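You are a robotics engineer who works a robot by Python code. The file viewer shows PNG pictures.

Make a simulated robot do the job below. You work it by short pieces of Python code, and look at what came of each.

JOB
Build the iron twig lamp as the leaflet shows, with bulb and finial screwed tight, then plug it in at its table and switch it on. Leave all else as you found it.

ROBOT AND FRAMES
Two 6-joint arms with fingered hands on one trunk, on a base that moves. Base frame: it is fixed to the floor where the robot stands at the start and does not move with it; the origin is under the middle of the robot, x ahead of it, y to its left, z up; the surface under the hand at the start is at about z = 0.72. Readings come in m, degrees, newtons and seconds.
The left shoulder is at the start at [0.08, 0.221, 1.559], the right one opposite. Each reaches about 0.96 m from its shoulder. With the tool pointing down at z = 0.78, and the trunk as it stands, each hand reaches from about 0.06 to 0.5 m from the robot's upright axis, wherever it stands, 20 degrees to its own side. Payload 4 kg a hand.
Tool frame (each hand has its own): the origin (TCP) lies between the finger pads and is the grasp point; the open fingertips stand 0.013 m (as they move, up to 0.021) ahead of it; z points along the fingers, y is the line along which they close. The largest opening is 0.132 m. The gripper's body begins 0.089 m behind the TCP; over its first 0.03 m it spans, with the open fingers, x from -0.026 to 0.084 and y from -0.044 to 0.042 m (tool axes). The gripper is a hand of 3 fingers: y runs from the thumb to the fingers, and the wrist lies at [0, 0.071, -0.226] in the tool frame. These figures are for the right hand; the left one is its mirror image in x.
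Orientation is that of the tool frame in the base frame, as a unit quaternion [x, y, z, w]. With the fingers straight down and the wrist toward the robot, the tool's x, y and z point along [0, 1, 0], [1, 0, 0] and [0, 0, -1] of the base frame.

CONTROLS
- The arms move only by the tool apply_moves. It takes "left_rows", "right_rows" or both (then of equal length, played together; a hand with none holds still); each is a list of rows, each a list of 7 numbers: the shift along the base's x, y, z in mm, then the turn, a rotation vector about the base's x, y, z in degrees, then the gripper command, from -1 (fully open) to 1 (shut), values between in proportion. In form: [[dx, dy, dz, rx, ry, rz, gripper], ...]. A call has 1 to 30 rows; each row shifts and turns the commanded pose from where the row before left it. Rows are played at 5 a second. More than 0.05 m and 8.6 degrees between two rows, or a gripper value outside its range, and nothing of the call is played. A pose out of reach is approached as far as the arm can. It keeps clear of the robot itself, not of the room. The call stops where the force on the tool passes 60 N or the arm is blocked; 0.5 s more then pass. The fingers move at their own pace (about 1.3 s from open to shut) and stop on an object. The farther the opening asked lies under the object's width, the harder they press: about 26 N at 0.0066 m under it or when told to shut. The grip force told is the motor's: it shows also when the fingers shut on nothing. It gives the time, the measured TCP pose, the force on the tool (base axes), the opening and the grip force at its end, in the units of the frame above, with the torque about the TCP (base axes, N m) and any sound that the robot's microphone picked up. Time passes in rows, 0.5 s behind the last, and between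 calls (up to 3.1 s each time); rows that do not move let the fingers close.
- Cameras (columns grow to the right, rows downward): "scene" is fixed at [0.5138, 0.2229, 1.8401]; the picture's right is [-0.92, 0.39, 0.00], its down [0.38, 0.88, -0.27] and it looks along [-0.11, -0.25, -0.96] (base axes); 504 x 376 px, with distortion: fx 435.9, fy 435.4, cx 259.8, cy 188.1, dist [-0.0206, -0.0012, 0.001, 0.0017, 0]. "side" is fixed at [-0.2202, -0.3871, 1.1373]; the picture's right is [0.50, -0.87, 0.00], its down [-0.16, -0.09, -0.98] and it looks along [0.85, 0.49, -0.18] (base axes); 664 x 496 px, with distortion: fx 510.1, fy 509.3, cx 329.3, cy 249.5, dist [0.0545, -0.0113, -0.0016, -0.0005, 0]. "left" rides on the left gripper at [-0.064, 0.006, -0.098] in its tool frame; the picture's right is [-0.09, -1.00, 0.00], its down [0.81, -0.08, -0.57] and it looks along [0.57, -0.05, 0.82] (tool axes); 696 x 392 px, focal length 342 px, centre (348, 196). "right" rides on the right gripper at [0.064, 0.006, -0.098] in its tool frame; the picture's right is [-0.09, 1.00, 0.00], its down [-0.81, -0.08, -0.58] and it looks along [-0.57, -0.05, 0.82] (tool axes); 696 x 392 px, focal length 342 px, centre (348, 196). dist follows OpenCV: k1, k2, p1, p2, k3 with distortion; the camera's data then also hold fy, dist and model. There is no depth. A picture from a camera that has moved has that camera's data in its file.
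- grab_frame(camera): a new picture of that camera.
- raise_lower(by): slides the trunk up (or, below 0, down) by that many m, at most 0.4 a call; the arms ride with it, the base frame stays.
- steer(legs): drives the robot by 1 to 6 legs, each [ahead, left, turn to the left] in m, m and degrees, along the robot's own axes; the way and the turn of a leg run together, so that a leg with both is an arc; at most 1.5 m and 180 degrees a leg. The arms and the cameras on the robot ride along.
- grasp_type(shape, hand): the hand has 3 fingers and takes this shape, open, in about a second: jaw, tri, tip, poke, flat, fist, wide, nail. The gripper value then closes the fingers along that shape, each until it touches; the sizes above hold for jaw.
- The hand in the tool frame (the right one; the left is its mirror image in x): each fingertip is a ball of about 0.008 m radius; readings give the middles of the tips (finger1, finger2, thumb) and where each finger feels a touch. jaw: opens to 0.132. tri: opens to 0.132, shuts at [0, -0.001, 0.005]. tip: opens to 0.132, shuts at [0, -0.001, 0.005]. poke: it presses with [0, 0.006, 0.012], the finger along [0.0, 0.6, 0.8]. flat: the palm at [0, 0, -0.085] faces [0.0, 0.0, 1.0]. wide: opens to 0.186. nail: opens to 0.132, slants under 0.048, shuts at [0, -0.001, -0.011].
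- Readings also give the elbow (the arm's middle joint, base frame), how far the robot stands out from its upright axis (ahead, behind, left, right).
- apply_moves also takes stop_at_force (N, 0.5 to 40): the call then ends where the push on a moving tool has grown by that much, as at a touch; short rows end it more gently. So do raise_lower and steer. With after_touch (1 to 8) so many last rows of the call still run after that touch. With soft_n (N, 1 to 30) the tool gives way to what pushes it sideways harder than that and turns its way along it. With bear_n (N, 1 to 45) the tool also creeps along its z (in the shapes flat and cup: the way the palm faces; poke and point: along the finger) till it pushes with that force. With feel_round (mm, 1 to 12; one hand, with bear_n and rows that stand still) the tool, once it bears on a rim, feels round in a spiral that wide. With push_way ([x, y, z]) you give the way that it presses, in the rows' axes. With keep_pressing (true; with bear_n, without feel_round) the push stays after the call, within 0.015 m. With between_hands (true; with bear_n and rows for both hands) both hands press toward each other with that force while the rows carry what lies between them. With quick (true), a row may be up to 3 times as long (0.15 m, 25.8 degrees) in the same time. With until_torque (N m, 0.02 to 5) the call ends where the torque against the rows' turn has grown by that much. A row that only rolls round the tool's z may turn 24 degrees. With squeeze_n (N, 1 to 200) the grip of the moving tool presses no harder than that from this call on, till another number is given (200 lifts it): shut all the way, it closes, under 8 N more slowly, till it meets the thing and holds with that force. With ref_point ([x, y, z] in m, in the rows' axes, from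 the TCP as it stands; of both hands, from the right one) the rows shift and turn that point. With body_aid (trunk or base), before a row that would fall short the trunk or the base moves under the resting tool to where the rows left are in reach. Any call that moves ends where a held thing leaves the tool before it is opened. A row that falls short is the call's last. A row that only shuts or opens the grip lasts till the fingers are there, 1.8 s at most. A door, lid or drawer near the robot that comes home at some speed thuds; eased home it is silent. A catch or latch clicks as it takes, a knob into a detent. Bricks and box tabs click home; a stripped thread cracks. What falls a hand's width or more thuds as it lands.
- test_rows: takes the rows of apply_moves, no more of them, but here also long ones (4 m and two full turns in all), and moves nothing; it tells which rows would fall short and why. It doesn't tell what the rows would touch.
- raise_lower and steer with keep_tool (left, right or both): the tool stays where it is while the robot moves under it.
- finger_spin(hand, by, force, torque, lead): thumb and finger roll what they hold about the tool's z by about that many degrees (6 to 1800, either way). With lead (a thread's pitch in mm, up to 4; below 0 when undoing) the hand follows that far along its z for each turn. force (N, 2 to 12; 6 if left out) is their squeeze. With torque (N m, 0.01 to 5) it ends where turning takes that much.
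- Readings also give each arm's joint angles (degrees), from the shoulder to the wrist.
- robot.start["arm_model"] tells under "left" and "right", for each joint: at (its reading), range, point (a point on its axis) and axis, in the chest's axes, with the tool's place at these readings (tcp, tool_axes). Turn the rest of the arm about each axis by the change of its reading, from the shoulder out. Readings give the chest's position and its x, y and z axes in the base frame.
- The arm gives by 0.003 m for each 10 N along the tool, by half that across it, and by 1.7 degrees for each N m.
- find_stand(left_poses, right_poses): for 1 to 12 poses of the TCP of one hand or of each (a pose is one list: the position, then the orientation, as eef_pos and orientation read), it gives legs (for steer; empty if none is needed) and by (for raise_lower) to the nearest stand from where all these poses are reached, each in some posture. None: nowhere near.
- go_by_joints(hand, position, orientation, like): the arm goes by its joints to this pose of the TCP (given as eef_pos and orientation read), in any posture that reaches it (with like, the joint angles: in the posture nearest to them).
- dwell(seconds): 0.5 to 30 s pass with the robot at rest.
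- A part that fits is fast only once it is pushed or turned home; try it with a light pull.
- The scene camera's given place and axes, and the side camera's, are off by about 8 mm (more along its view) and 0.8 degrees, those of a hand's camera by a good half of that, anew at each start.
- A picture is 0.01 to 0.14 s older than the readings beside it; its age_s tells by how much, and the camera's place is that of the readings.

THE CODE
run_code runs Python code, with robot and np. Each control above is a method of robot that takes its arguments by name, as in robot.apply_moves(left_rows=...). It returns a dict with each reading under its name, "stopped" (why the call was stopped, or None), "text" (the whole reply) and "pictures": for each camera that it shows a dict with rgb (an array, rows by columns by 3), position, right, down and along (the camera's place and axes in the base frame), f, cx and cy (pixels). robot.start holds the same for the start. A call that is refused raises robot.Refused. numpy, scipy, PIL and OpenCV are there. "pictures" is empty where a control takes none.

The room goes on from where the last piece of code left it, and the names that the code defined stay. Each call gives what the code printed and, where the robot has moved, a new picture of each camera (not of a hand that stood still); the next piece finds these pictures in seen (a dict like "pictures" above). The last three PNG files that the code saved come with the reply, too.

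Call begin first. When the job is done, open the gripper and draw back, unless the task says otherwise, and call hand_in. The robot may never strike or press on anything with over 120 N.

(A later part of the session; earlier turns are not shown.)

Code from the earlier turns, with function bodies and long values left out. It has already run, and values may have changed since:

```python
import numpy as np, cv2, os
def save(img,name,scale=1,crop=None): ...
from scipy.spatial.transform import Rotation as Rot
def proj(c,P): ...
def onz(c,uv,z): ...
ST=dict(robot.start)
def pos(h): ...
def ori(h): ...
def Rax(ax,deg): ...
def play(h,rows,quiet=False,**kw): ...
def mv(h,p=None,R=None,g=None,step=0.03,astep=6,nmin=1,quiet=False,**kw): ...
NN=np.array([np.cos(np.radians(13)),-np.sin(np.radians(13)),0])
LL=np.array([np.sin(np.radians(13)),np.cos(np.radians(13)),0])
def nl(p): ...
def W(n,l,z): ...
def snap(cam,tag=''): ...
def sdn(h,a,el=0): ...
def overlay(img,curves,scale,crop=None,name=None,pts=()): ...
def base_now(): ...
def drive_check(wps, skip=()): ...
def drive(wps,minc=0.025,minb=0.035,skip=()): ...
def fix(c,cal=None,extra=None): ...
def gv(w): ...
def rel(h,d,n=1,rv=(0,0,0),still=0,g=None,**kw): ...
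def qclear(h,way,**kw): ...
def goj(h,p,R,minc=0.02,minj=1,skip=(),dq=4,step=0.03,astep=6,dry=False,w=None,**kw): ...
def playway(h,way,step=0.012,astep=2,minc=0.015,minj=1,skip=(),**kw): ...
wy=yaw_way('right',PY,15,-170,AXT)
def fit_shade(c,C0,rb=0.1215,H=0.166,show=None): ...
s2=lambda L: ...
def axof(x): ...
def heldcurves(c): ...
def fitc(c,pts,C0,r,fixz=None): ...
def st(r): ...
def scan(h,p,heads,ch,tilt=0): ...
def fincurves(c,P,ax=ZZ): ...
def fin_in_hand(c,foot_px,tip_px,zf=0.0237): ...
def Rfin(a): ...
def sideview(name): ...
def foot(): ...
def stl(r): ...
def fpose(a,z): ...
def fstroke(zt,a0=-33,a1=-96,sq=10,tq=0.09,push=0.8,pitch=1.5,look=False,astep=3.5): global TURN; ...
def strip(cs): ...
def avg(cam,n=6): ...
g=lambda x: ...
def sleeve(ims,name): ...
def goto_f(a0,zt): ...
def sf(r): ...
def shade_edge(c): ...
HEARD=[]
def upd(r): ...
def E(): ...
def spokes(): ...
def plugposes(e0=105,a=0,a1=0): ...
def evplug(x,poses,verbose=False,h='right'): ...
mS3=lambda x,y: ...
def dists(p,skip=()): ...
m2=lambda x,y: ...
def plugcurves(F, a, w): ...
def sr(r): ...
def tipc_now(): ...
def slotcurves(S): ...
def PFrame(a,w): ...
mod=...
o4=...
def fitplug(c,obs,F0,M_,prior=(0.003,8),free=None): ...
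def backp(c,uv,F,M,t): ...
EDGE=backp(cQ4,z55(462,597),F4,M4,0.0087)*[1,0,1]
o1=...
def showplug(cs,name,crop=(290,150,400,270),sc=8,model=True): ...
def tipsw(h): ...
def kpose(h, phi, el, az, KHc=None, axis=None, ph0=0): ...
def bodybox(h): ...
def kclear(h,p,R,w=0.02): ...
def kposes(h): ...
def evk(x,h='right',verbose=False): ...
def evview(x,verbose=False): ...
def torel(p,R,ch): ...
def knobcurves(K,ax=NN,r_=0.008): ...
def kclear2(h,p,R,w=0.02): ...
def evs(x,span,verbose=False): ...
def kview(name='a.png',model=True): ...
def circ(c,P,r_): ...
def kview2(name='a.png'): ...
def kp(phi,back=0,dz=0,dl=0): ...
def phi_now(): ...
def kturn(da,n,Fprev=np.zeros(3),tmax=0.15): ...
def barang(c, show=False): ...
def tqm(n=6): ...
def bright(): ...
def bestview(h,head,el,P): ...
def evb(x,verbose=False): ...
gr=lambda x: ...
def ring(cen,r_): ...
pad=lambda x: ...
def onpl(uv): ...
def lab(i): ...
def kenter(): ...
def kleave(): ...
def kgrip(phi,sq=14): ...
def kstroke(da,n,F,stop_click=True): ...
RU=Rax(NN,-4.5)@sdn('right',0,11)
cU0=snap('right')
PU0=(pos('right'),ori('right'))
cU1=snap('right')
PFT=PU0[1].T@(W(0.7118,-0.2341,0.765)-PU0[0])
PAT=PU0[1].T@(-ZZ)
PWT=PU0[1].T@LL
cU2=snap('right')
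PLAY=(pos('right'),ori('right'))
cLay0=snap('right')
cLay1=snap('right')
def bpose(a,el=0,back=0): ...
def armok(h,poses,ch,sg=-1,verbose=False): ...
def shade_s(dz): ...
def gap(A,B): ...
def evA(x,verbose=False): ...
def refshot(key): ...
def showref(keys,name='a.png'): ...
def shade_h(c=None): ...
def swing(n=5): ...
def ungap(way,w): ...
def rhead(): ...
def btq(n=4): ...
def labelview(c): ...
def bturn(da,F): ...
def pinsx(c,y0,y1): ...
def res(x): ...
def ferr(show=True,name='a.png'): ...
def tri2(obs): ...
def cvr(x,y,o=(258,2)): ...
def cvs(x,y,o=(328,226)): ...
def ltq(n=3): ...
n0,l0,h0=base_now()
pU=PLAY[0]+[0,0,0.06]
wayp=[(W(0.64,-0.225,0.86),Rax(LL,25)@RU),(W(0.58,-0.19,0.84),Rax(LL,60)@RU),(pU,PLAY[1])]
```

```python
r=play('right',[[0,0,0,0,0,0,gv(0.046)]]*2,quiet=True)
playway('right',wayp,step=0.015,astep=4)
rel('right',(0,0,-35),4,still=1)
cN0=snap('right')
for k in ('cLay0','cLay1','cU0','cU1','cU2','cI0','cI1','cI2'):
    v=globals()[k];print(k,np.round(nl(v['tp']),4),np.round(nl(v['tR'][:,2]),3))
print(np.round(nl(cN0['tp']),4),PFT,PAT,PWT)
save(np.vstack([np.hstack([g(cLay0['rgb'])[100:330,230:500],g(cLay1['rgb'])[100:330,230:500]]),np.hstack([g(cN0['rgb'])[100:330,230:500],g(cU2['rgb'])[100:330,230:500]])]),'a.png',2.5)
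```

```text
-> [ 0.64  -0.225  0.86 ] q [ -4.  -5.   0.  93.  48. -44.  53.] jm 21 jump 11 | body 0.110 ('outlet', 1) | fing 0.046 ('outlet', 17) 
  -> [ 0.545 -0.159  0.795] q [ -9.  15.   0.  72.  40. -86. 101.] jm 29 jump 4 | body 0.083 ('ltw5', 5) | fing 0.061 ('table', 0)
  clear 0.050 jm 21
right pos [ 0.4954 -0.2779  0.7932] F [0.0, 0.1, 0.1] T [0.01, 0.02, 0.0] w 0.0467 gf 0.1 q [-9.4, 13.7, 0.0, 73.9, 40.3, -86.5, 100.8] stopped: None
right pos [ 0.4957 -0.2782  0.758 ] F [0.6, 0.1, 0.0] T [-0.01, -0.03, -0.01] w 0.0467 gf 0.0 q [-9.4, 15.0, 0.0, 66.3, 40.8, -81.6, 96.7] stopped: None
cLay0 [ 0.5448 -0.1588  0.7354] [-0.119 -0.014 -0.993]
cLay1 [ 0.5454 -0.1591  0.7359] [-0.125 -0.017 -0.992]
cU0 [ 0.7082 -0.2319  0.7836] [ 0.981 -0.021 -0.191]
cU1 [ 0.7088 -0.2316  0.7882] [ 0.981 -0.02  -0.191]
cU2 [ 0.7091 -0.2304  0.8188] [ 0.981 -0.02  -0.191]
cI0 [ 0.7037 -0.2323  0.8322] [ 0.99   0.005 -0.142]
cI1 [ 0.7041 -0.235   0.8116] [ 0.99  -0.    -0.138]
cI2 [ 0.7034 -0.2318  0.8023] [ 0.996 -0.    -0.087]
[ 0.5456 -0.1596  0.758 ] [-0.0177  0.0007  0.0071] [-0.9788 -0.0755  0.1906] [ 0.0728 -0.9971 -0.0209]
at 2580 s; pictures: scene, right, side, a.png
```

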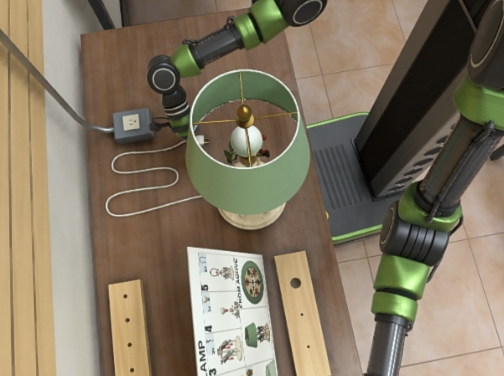

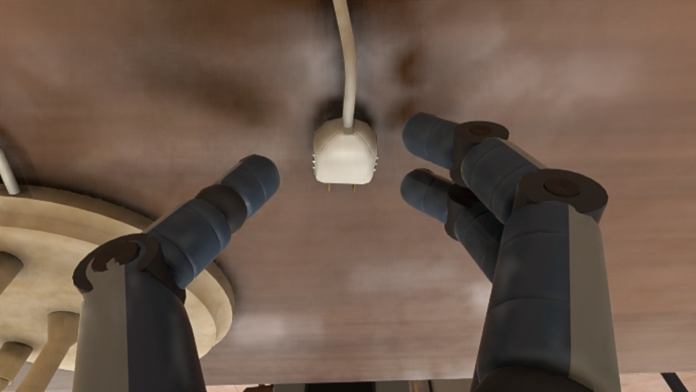

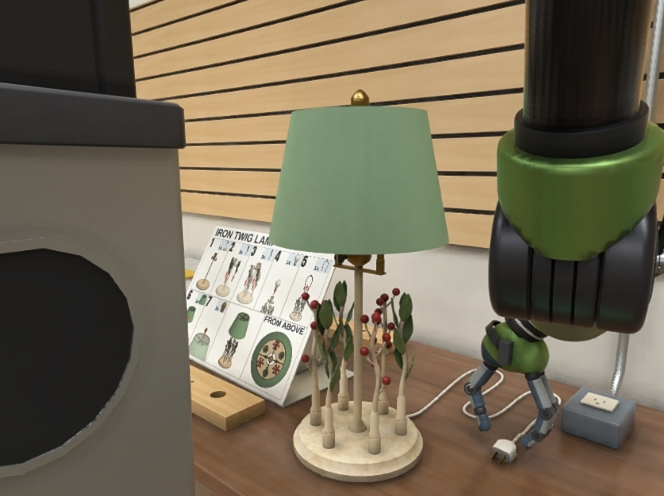

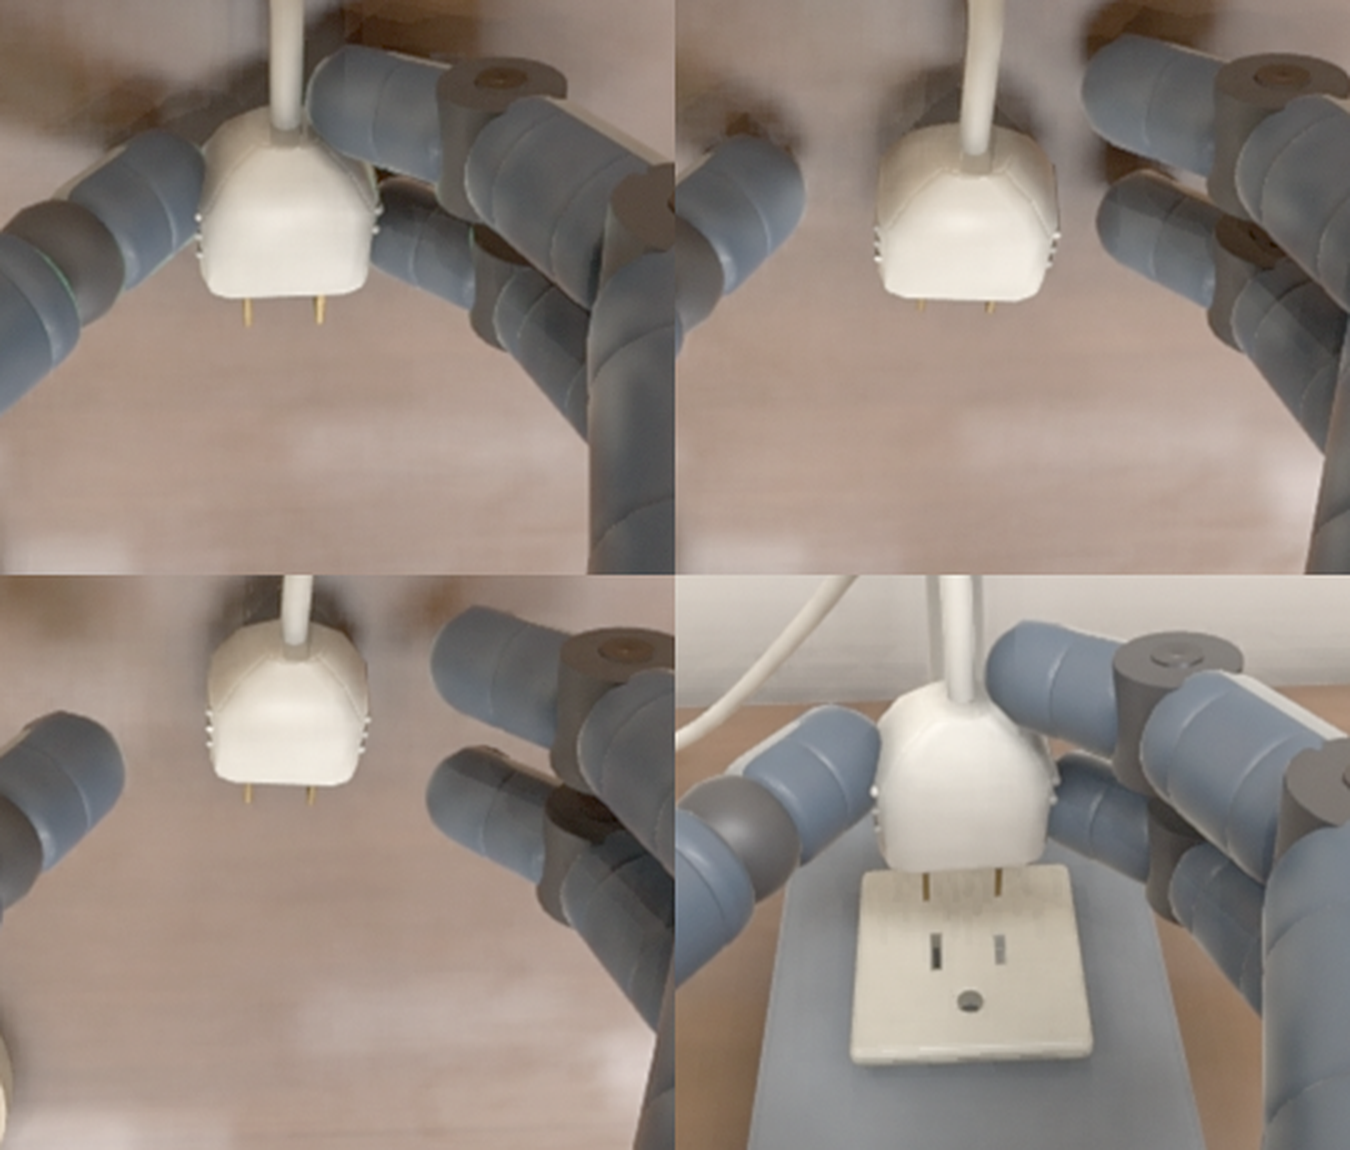

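```python
print(mod);print(EDGE);print(o4,o1)
csP=snap('side')
ims=[]
for c in (cLay0,cLay1,cN0):
    F_=cLay0['tp']+cLay0['tR']@PFT
    cu=plugcurves(F_,cLay0['tR']@PAT,cLay0['tR']@PWT)
    uv=proj(fix(c),F_+0.007*NN);x0=int(uv[0]-45);y0=int(uv[1]-50)
    print(x0,y0)
    ims.append(overlay(np.clip(g(c['rgb']),0,255).astype(np.uint8),[proj(fix(c),x) for x in cu],7,(x0,y0,x0+90,y0+100)))
save(np.hstack(ims),'a.png')
save(overlay(np.clip(g(csP['rgb']),0,255).astype(np.uint8),[proj(fix(csP),x) for x in cu],20,(480,425,535,475)),'b.png')
print(nl(F_),nl(cLay0['tR']@PAT),nl(cLay0['tR']@PWT))
```

```text
{'tipL': array([0.0142, 0.0062, 0.003 ]), 'tipR': array([ 0.0143, -0.0062,  0.003 ]), 'r1': array([-0.0079, -0.0133,  0.007 ]), 'r2': array([-0.0118, -0.0133,  0.007 ]), 'r3': array([-0.0158, -0.0134,  0.007 ]), 'l1': array([-0.0078,  0.0134,  0.007 ]), 'l2': array([-0.0119,  0.0134,  0.007 ]), 'l3': array([-0.0157,  0.0134,  0.007 ]), 'cord': array([-0.0277,  0.0001,  0.002 ]), 'recess': array([-0.0271,  0.0004,  0.005 ])}
[ 0.0004 -0.      0.0087]
{'tipL': (391, 678), 'tipR': (547, 665), 'r1': (629, 479), 'r2': (626, 436), 'r3': (624, 390), 'l1': (247, 515), 'l2': (236, 471), 'l3': (226, 428)} {'tipL': (345, 697), 'tipR': (546, 695), 'edgeL': (335, 598), 'edgeR': (542, 597), 'r1': (667, 460), 'r2': (674, 405), 'r3': (672, 347), 'cord': (410, 113), 'recess': (412, 150)}
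297 141
297 139
295 107
[ 0.5265 -0.161   0.7305] [-0.9974 -0.0033 -0.0723] [-0.0039  1.      0.0071]
at 2580 s; pictures: a.png, b.png
```

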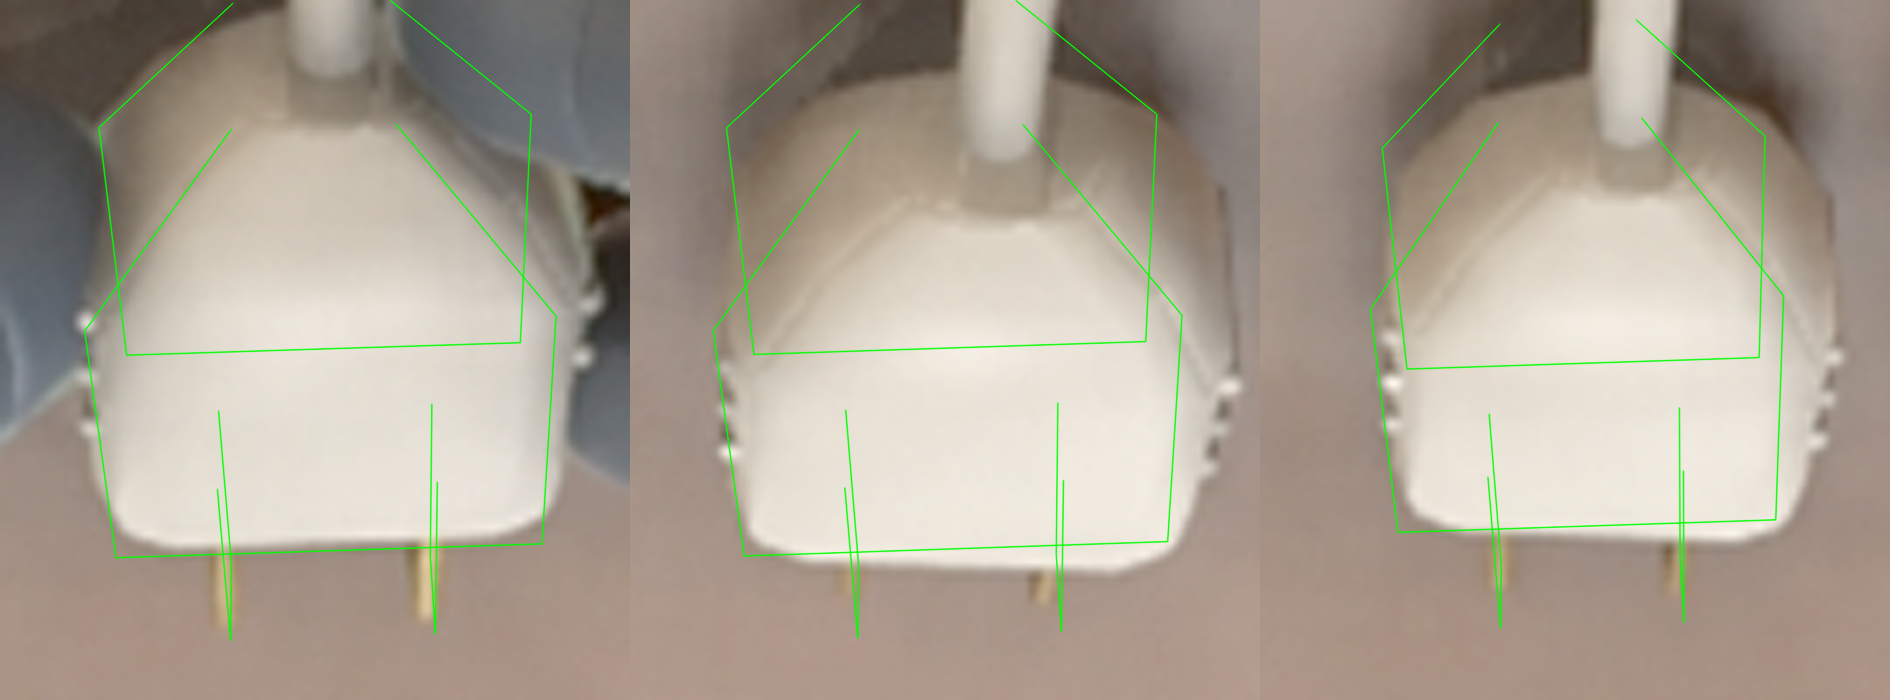

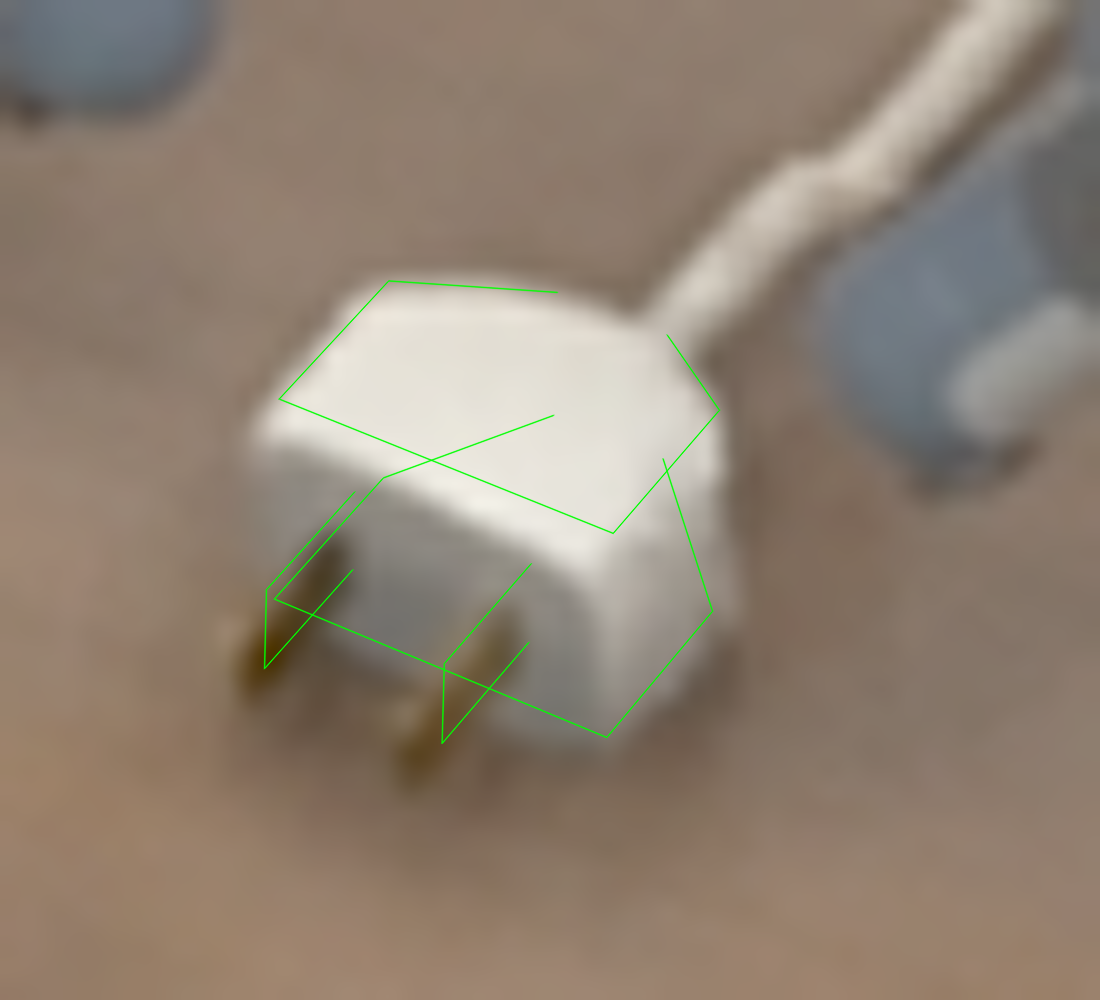

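```python
def cv_(o,x0,y0,s=7): return {k:((v[0]+0.5)/s-0.5+x0,(v[1]+0.5)/s-0.5+y0) for k,v in o.items()}
oH=cv_(dict(tipL=(222,630),tipR=(427,620),l3=(85,322),l2=(84,376),l1=(87,428),r3=(592,300),r2=(583,356),cord=(331,75),recess=(330,125),edgeL=(222,546),edgeR=(427,541)),297,141)
oL=cv_(dict(tipL=(216,598),tipR=(413,603),l3=(97,370),l2=(97,412),l1=(97,453),r3=(600,385),r2=(591,430),r1=(580,467),cord=(370,160),recess=(374,215),edgeL=(217,566),edgeR=(414,571)),297,139)
oN=cv_(dict(tipL=(238,592),tipR=(412,597),l3=(130,340),l2=(132,385),l1=(133,426),r3=(574,357),r2=(567,399),r1=(557,441),cord=(372,147),recess=(373,193),edgeL=(237,537),edgeR=(413,541)),295,107)
M0=PFrame(cLay0['tR']@PAT,cLay0['tR']@PWT)
print(nl(M0[:,2]))
FIT={}
for k,c,o in(('H',cLay0,oH),('L',cLay1,oL),('N',cN0,oN)):
    Fq,Mq=fitplug(c,o,F_,M0,prior=(0.004,15));FIT[k]=(Fq,Mq);print(k,np.round(nl(Fq),4),np.round(nl(Mq[:,0]),3),np.round(nl(Mq[:,1]),3))
```

```text
[-0.0723 -0.0074  0.9974]
shift a,w,t mm [ 0.4  0.1 -1.6] rot deg [ 3.  -1.8  2.3] rms px 0.34 sd [0.4 0.1 0.3] [0.4 0.3 0.2]
H [ 0.5262 -0.1609  0.7288] [-0.999  0.037 -0.04 ] [0.034 0.998 0.061]
shift a,w,t mm [ 1.2 -0.4 -1.6] rot deg [-0.3  8.4  5.7] rms px 0.37 sd [0.4 0.1 0.3] [0.3 0.3 0.2]
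L [ 0.5254 -0.1614  0.7288] [-0.972  0.096 -0.217] [0.094 0.995 0.016]
shift a,w,t mm [ 1.9 -0.8 -3. ] rot deg [0.2 8.  5.8] rms px 0.38 sd [0.4 0.1 0.4] [0.4 0.3 0.2]
N [ 0.5249 -0.1618  0.7273] [-0.973  0.099 -0.208] [0.096 0.995 0.026]
at 2580 s; pictures: none, as the robot has not moved
```

```python
FH,MH=FIT['H'];FN=(FIT['L'][0]+FIT['N'][0])/2;MN=Rot.from_matrix(np.array([FIT['L'][1],FIT['N'][1]])).mean().as_matrix()
D_=MN@MH.T
RG=D_@cLay0['tR'];PG=FN+D_@(cLay0['tp']-FH)
print(nl(PG),nl(RG[:,2]),nl(RG[:,1]))
for t in ([0.012,0.02,0.005],[-0.012,0.02,0.005],[0,-0.02,0.004]): print(nl(PG+RG@np.array(t)))
wy=[(PG+[0,0,0.02],RG),(PG,RG)]
print(qclear('right',wy,skip=('table',))[:2])
mv('right',PG+[0,0,0.018],RG,step=0.005,astep=3)
r=mv('right',PG,RG,step=0.003,astep=3,stop_at_force=3)
for _ in range(2):
    e=(PG-pos('right'))*1000
    if np.linalg.norm(e)>0.9: rel('right',e*0.8,1,still=1,quiet=True,stop_at_force=3)
cN1=snap('right');print(nl(pos('right')))
save(np.hstack([g(cLay0['rgb'])[100:300,250:450],g(cN1['rgb'])[100:300,250:450]]),'a.png',4)
```

```text
Traceback (most recent call last):
  File "code408", line 1, in <module>
    FH,MH=FIT['H'];FN=(FIT['L'][0]+FIT['N'][0])/2;MN=Rot.from_matrix(np.array([FIT['L'][1],FIT['N'][1]])).mean().as_matrix()
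                                                     ~~~~~~~~~~~~~~~^^^^^^^^^^^^^^^^^^^^^^^^^^^^^^^^^^^^^
ValueError: Non-positive determinant (left-handed or null coordinate frame) in rotation matrix 0: [[-0.9252  0.3159 -0.2103]
 [ 0.3116  0.9487  0.0541]
 [-0.2166  0.0155  0.9761]].
at 2580 s; pictures: none, as the robot has not moved
```

```python
FH,MH=FIT['H'];FN=(FIT['L'][0]+FIT['N'][0])/2
D_=Rot.from_matrix(np.array([FIT['L'][1]@MH.T,FIT['N'][1]@MH.T])).mean().as_matrix()
RG=D_@cLay0['tR'];PG=FN+D_@(cLay0['tp']-FH)
print(nl(PG),nl(RG[:,2]),nl(RG[:,1]))
tz=[]
for t in ([0.012,0.031,0.005],[-0.012,0.031,0.005],[0,-0.031,0.004]): q=nl(PG+RG@np.array(t));print(q);tz.append(q[2])
wy=[(PG+[0,0,0.02],RG),(PG,RG)]
c_,m_,_=qclear('right',wy,skip=('table',));print(c_,m_)
assert min(tz)>0.7285 and c_>0.02
mv('right',PG+[0,0,0.018],RG,step=0.005,astep=3)
r=mv('right',PG,RG,step=0.003,astep=3,stop_at_force=3)
for _ in range(2):
    e=(PG-pos('right'))*1000
    if np.linalg.norm(e)>0.9: rel('right',e*0.8,1,still=1,quiet=True,stop_at_force=3)
cN1=snap('right');print(nl(pos('right')))
save(np.hstack([g(cLay0['rgb'])[100:300,250:450],g(cN1['rgb'])[100:300,250:450]]),'a.png',4)
```

```text
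[ 0.5425 -0.1603  0.7376] [ 0.0487 -0.0632 -0.9968] [ 0.0046 -0.998   0.0635]
[ 0.5548 -0.1914  0.7352]
[ 0.5309 -0.1916  0.734 ]
[ 0.5425 -0.1296  0.7317]
-> [ 0.542 -0.16   0.758] q [-12.   8.   0.  75.  36. -73.  99.] jm 35 jump 4 | body 0.064 ('ltw5', 5) | fing 0.080 ('ltw5', 49) 
  -> [ 0.542 -0.16   0.738] q [-12.   9.   0.  71.  36. -70.  97.] jm 36 jump 2 | body 0.064 ('ltw5', 5) | fing 0.082 ('ltw5', 50)
0.06403524630218667 35.49640822740983
right pos [ 0.4921 -0.2779  0.7563] F [0.0, -0.5, 0.8] T [0.01, -0.02, -0.03] w 0.0467 gf 0.2 q [-12.2, 7.9, 0.0, 76.0, 35.6, -72.8, 99.1] stopped: None
right pos [ 0.4926 -0.2762  0.7376] F [-1.1, -0.2, -0.1] T [0.03, 0.04, -0.04] w 0.0467 gf 0.0 q [-12.4, 8.6, 0.0, 72.1, 36.1, -69.6, 96.9] stopped: None
[ 0.5427 -0.1603  0.7382]
at 2585 s; pictures: scene, right, side, a.png
```

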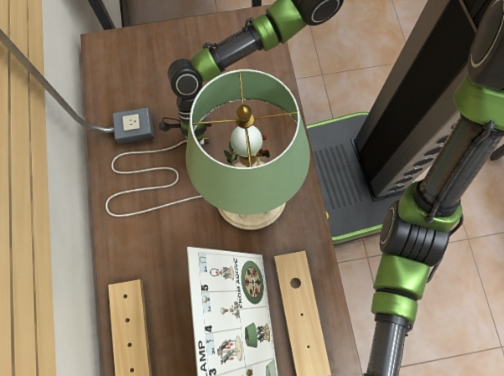

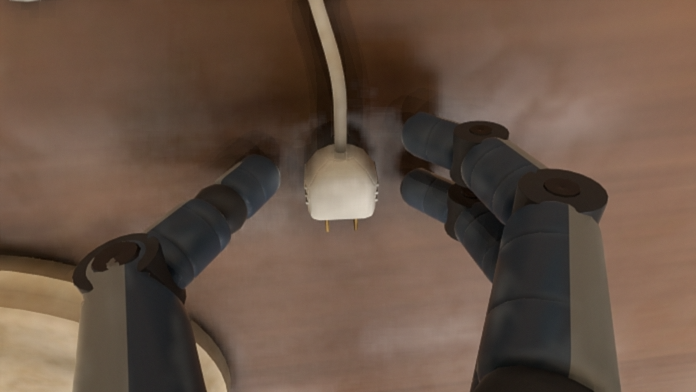

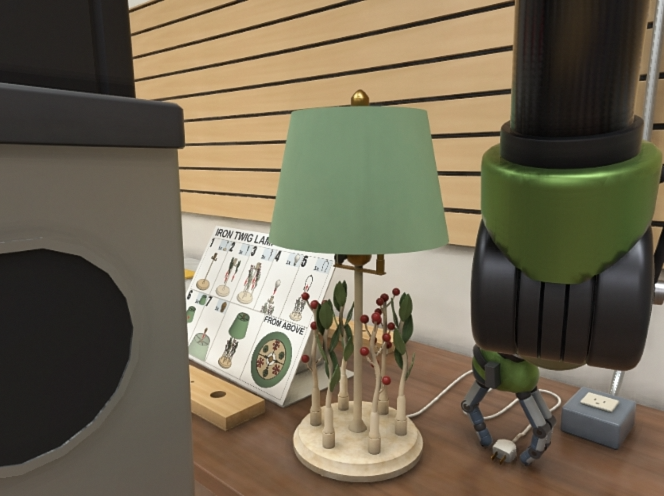

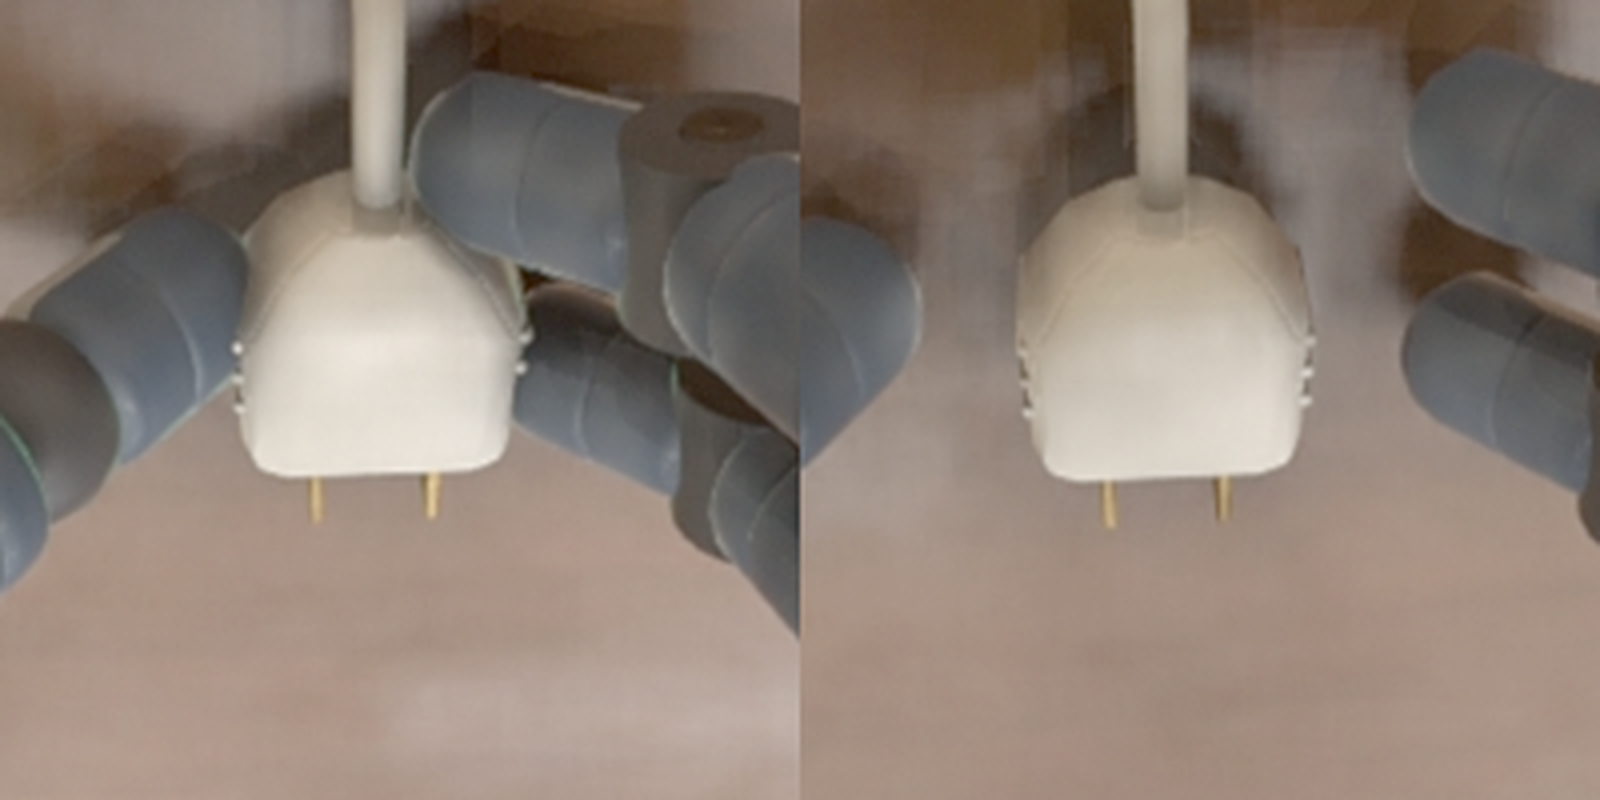

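```python
r=rel('right',(0,0,0),1,g=gv(0.032),still=1,quiet=True)
r=rel('right',(0,0,0),1,g=1,still=4,squeeze_n=7,quiet=True);sr(r)
r=rel('right',(0,0,0),1,g=1,still=2,squeeze_n=12,quiet=True);sr(r)
cN2=snap('right')
r=rel('right',(0,0,24),4,still=2,quiet=True);sr(r)
cN3=snap('right')
save(np.hstack([g(c['rgb'])[110:280,260:430] for c in (cLay0,cN2,cN3)]),'a.png',3.6)
```

```text
tcp [ 0.5426 -0.1604  0.738 ] F nl [0.13 0.02 0.12] T [-0.02 -0.01 -0.02] w 0.0212 4.9 None
tcp [ 0.5427 -0.1603  0.7381] F nl [ 0.27  0.18 -0.16] T [ 0.    0.   -0.01] w 0.0203 8.5 None
tcp [ 0.5425 -0.1609  0.7609] F nl [-0.12 -0.08 -0.17] T [-0.02  0.01  0.01] w 0.0205 8.5 None
at 2590 s; pictures: scene, right, side, a.png
```

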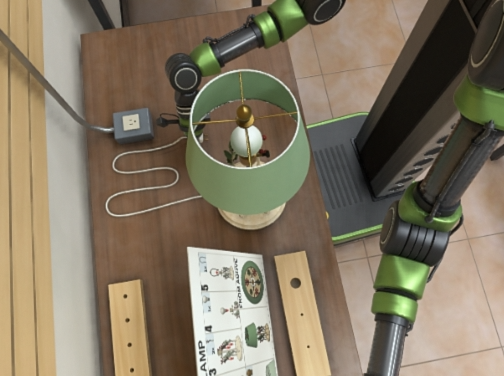

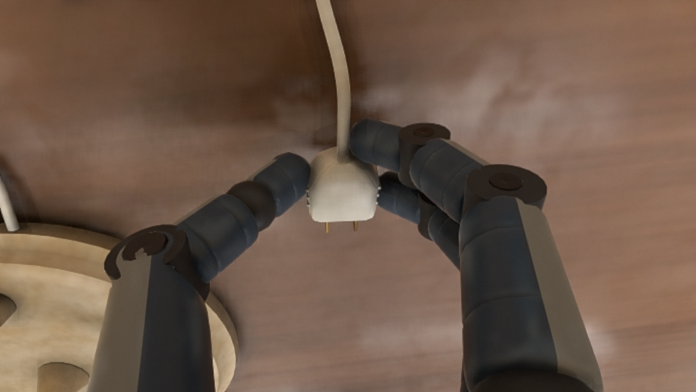

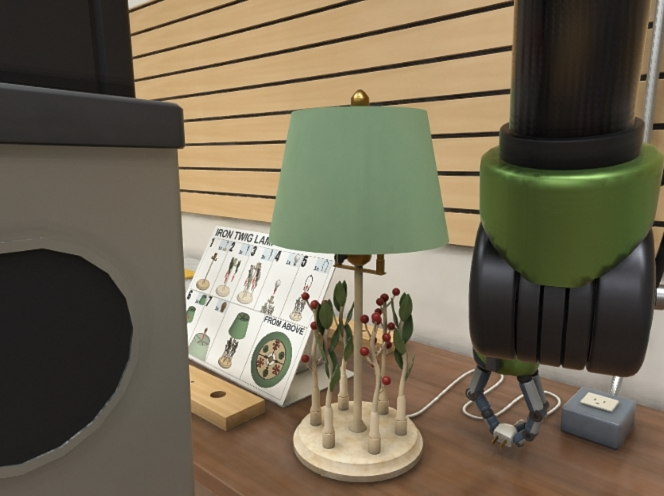

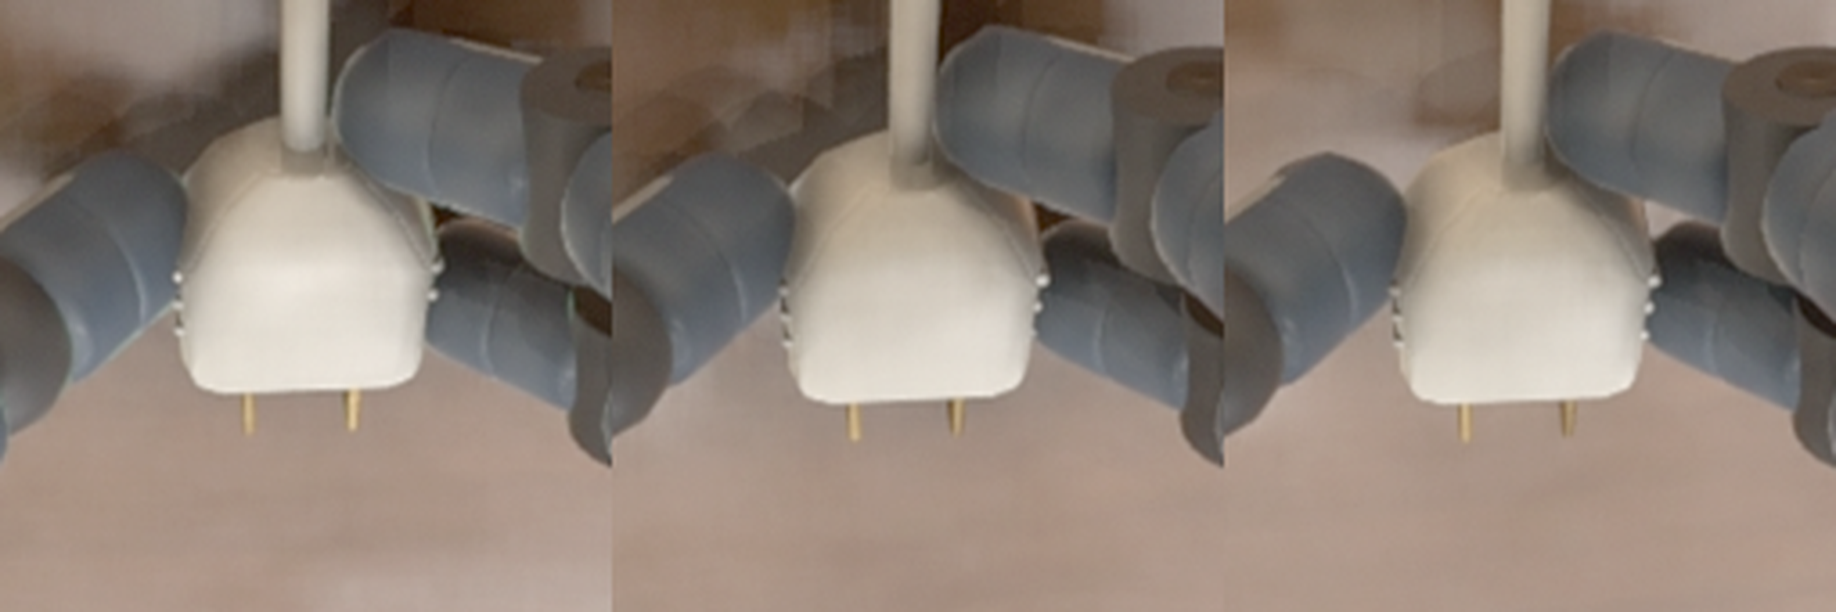

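```python
RUs=cU0['tR']
way=[(W(0.55,-0.165,0.80),PLAY[1]),(W(0.59,-0.19,0.84),Rax(LL,60)@RU),(W(0.66,-0.22,0.85),Rax(LL,25)@RU),(W(0.7085,-0.2315,0.835),RUs),(W(0.7088,-0.2315,0.8195),RUs)]
playway('right',way,step=0.012,astep=4,skip=('table',),minc=0.015)
rel('right',(0,0,0),1,still=1,quiet=True)
cN4=snap('right');print(nl(pos('right')),ST['right_width'],ST['right_grasp_force'])
save(np.hstack([g(c['rgb'])[130:290,280:410] for c in (cU2,cN4)]),'a.png',7)
```

```text
-> [ 0.709 -0.231  0.82 ] q [ -2.   7.   0.  55. 113. -34. -30.] jm 33 jump 3 | body 0.062 ('outlet', 1) | fing 0.031 ('outlet', 16)
  clear 0.035 jm 25
right pos [ 0.6379 -0.3871  0.8194] F [-1.0, -0.3, -0.6] T [0.0, -0.03, -0.01] w 0.0205 gf 8.1 q [-2.3, 5.8, 0.0, 57.5, 111.6, -33.4, -28.3] stopped: None
[ 0.7086 -0.2336  0.8195] 0.0205 8.0
at 2597 s; pictures: scene, right, side, a.png
```

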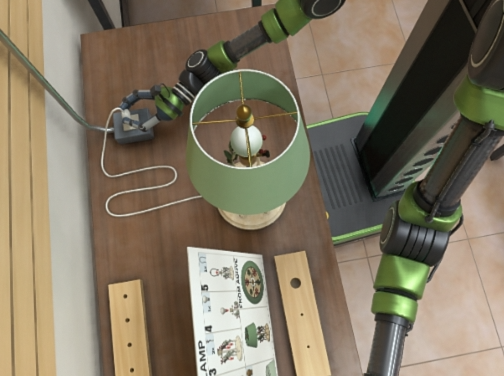

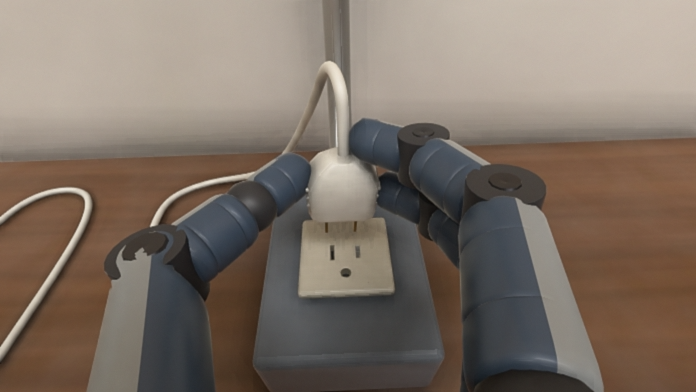

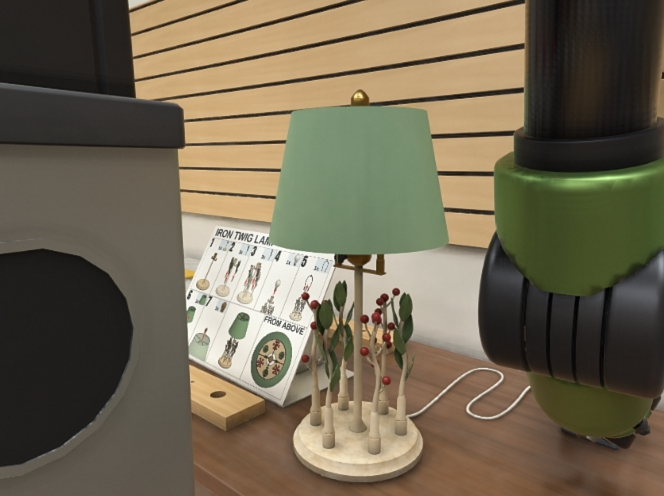

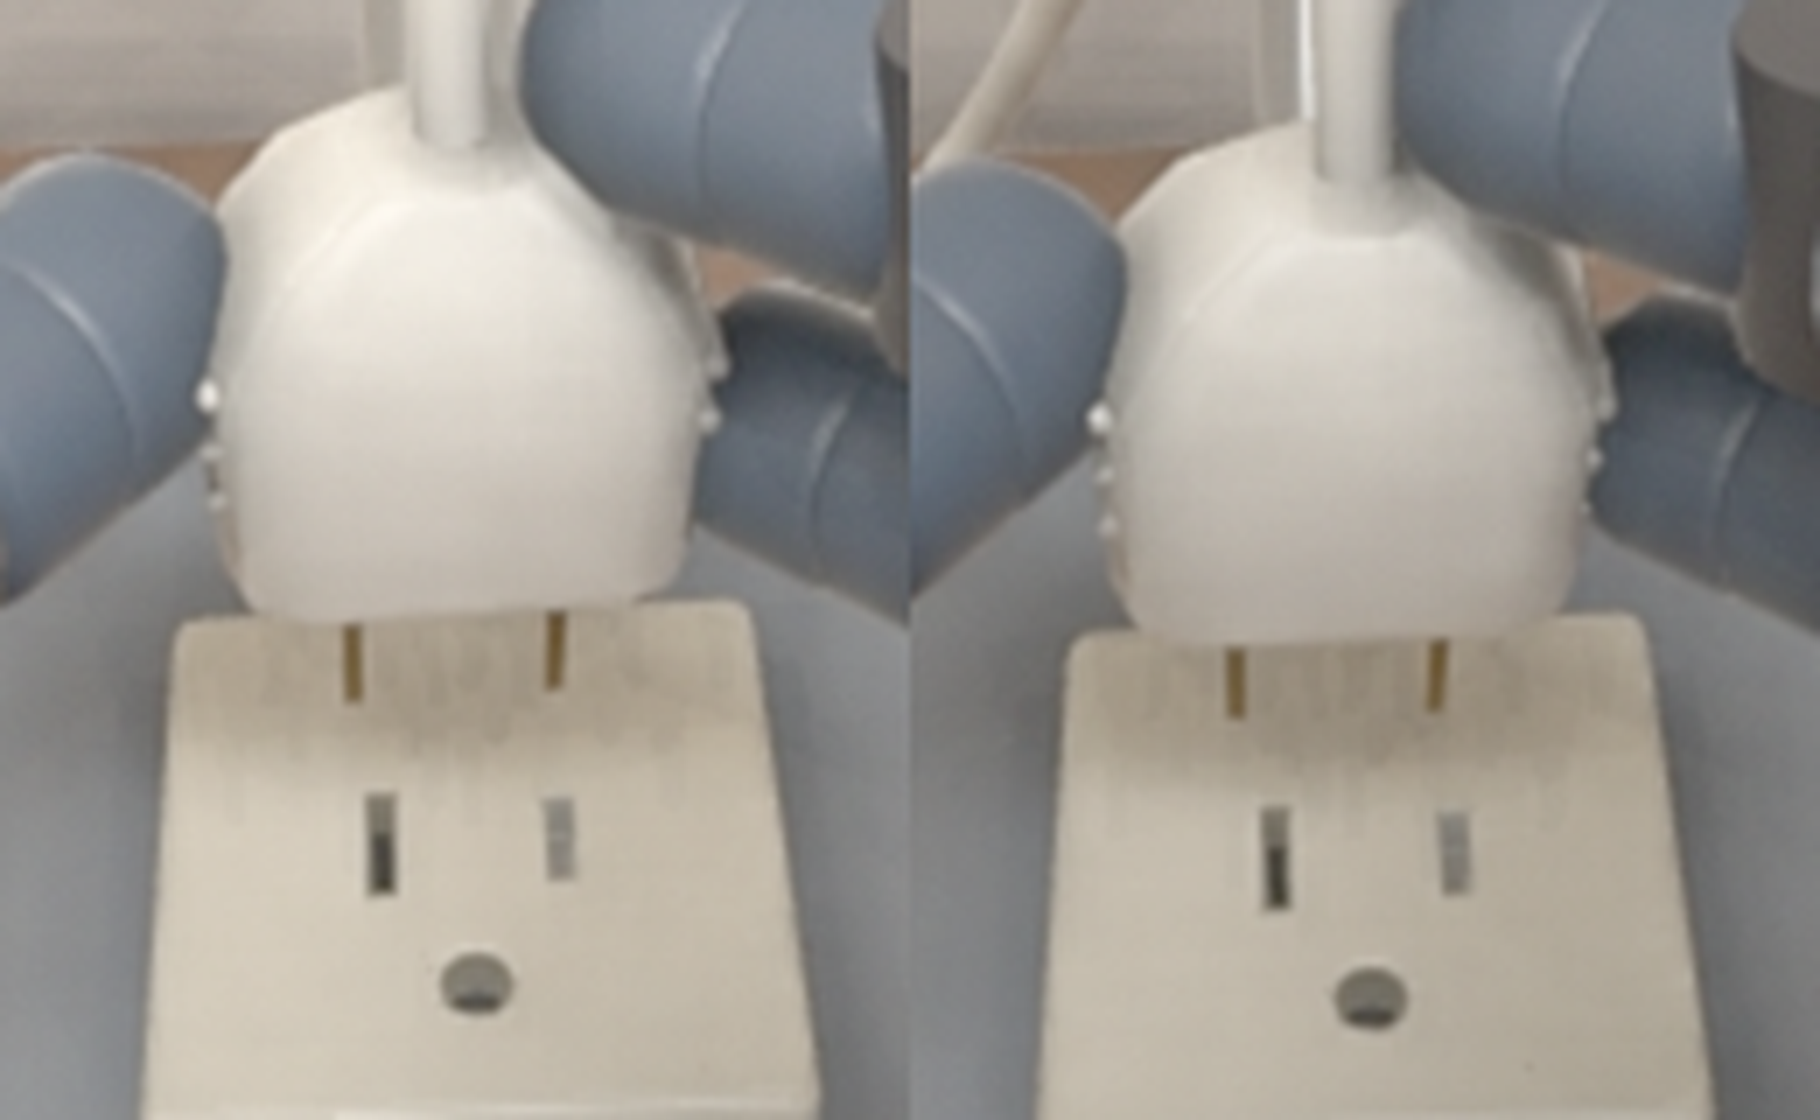

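```python
oU=cv_(dict(tipL=(353,701),tipR=(553,690),edgeL=(352,625),edgeR=(557,612),l3=(208,397),l2=(211,451),l1=(217,502),r3=(716,360),r2=(709,418),cord=(447,146),recess=(452,195)),280,130)
o4n=cv_(dict(tipL=(326,718),tipR=(526,712),edgeL=(326,649),edgeR=(530,640),l3=(190,417),l2=(193,473),l1=(198,525),r3=(696,405),r2=(683,459),r1=(675,510),cord=(443,183),recess=(446,234)),280,130)
slU=cv_(dict(L=(381,844),R=(560,839)),280,130);slN=cv_(dict(L=(366,858),R=(544,853)),280,130)
for k,c,o,sl in(('U',cU2,oU,slU),('4',cN4,o4n,slN)):
    F0_=c['tp']+c['tR']@PFT;M0_=PFrame(c['tR']@PAT,c['tR']@PWT)
    Fq,Mq=fitplug(c,o,F0_,M0_,prior=(0.004,15));FIT[k]=(Fq,Mq)
    S_=[onz(fix(c),sl[q],0.765) for q in 'LR']
    print(k,'face',np.round(nl(Fq),4),'tip',np.round(nl(Fq+0.0142*Mq[:,0]),4),'a',np.round(nl(Mq[:,0]),3),'w',np.round(nl(Mq[:,1]),3),'slots',np.round(nl(np.mean(S_,0)),4),np.round(nl(S_[0]-S_[1]),4))
save(np.hstack([g(c['rgb'])[130:290,280:410] for c in (cU0,cU1)]),'a.png',7)
```

```text
shift a,w,t mm [ 0.4 -0.8 -0.2] rot deg [ 4.3 -2.1  1.5] rms px 0.43 sd [0.4 0.1 0.3] [0.4 0.3 0.2]
U face [ 0.7128 -0.2333  0.7998] tip [ 0.7123 -0.2328  0.7856] a [-0.037  0.03  -0.999] w [-0.074  0.997  0.033] slots [ 0.7126 -0.2336  0.765 ] [0.0001 0.0125 0.    ]
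shift a,w,t mm [ 2.4  2.2 -1.1] rot deg [ 2.9 -1.3  3.5] rms px 0.42 sd [0.4 0.1 0.3] [0.3 0.3 0.2]
4 face [ 0.7133 -0.2336  0.7985] tip [ 0.7129 -0.2328  0.7843] a [-0.026  0.058 -0.998] w [-0.045  0.997  0.06 ] slots [ 0.7125 -0.2345  0.765 ] [0.0001 0.0124 0.    ]
at 2597 s; pictures: a.png
```

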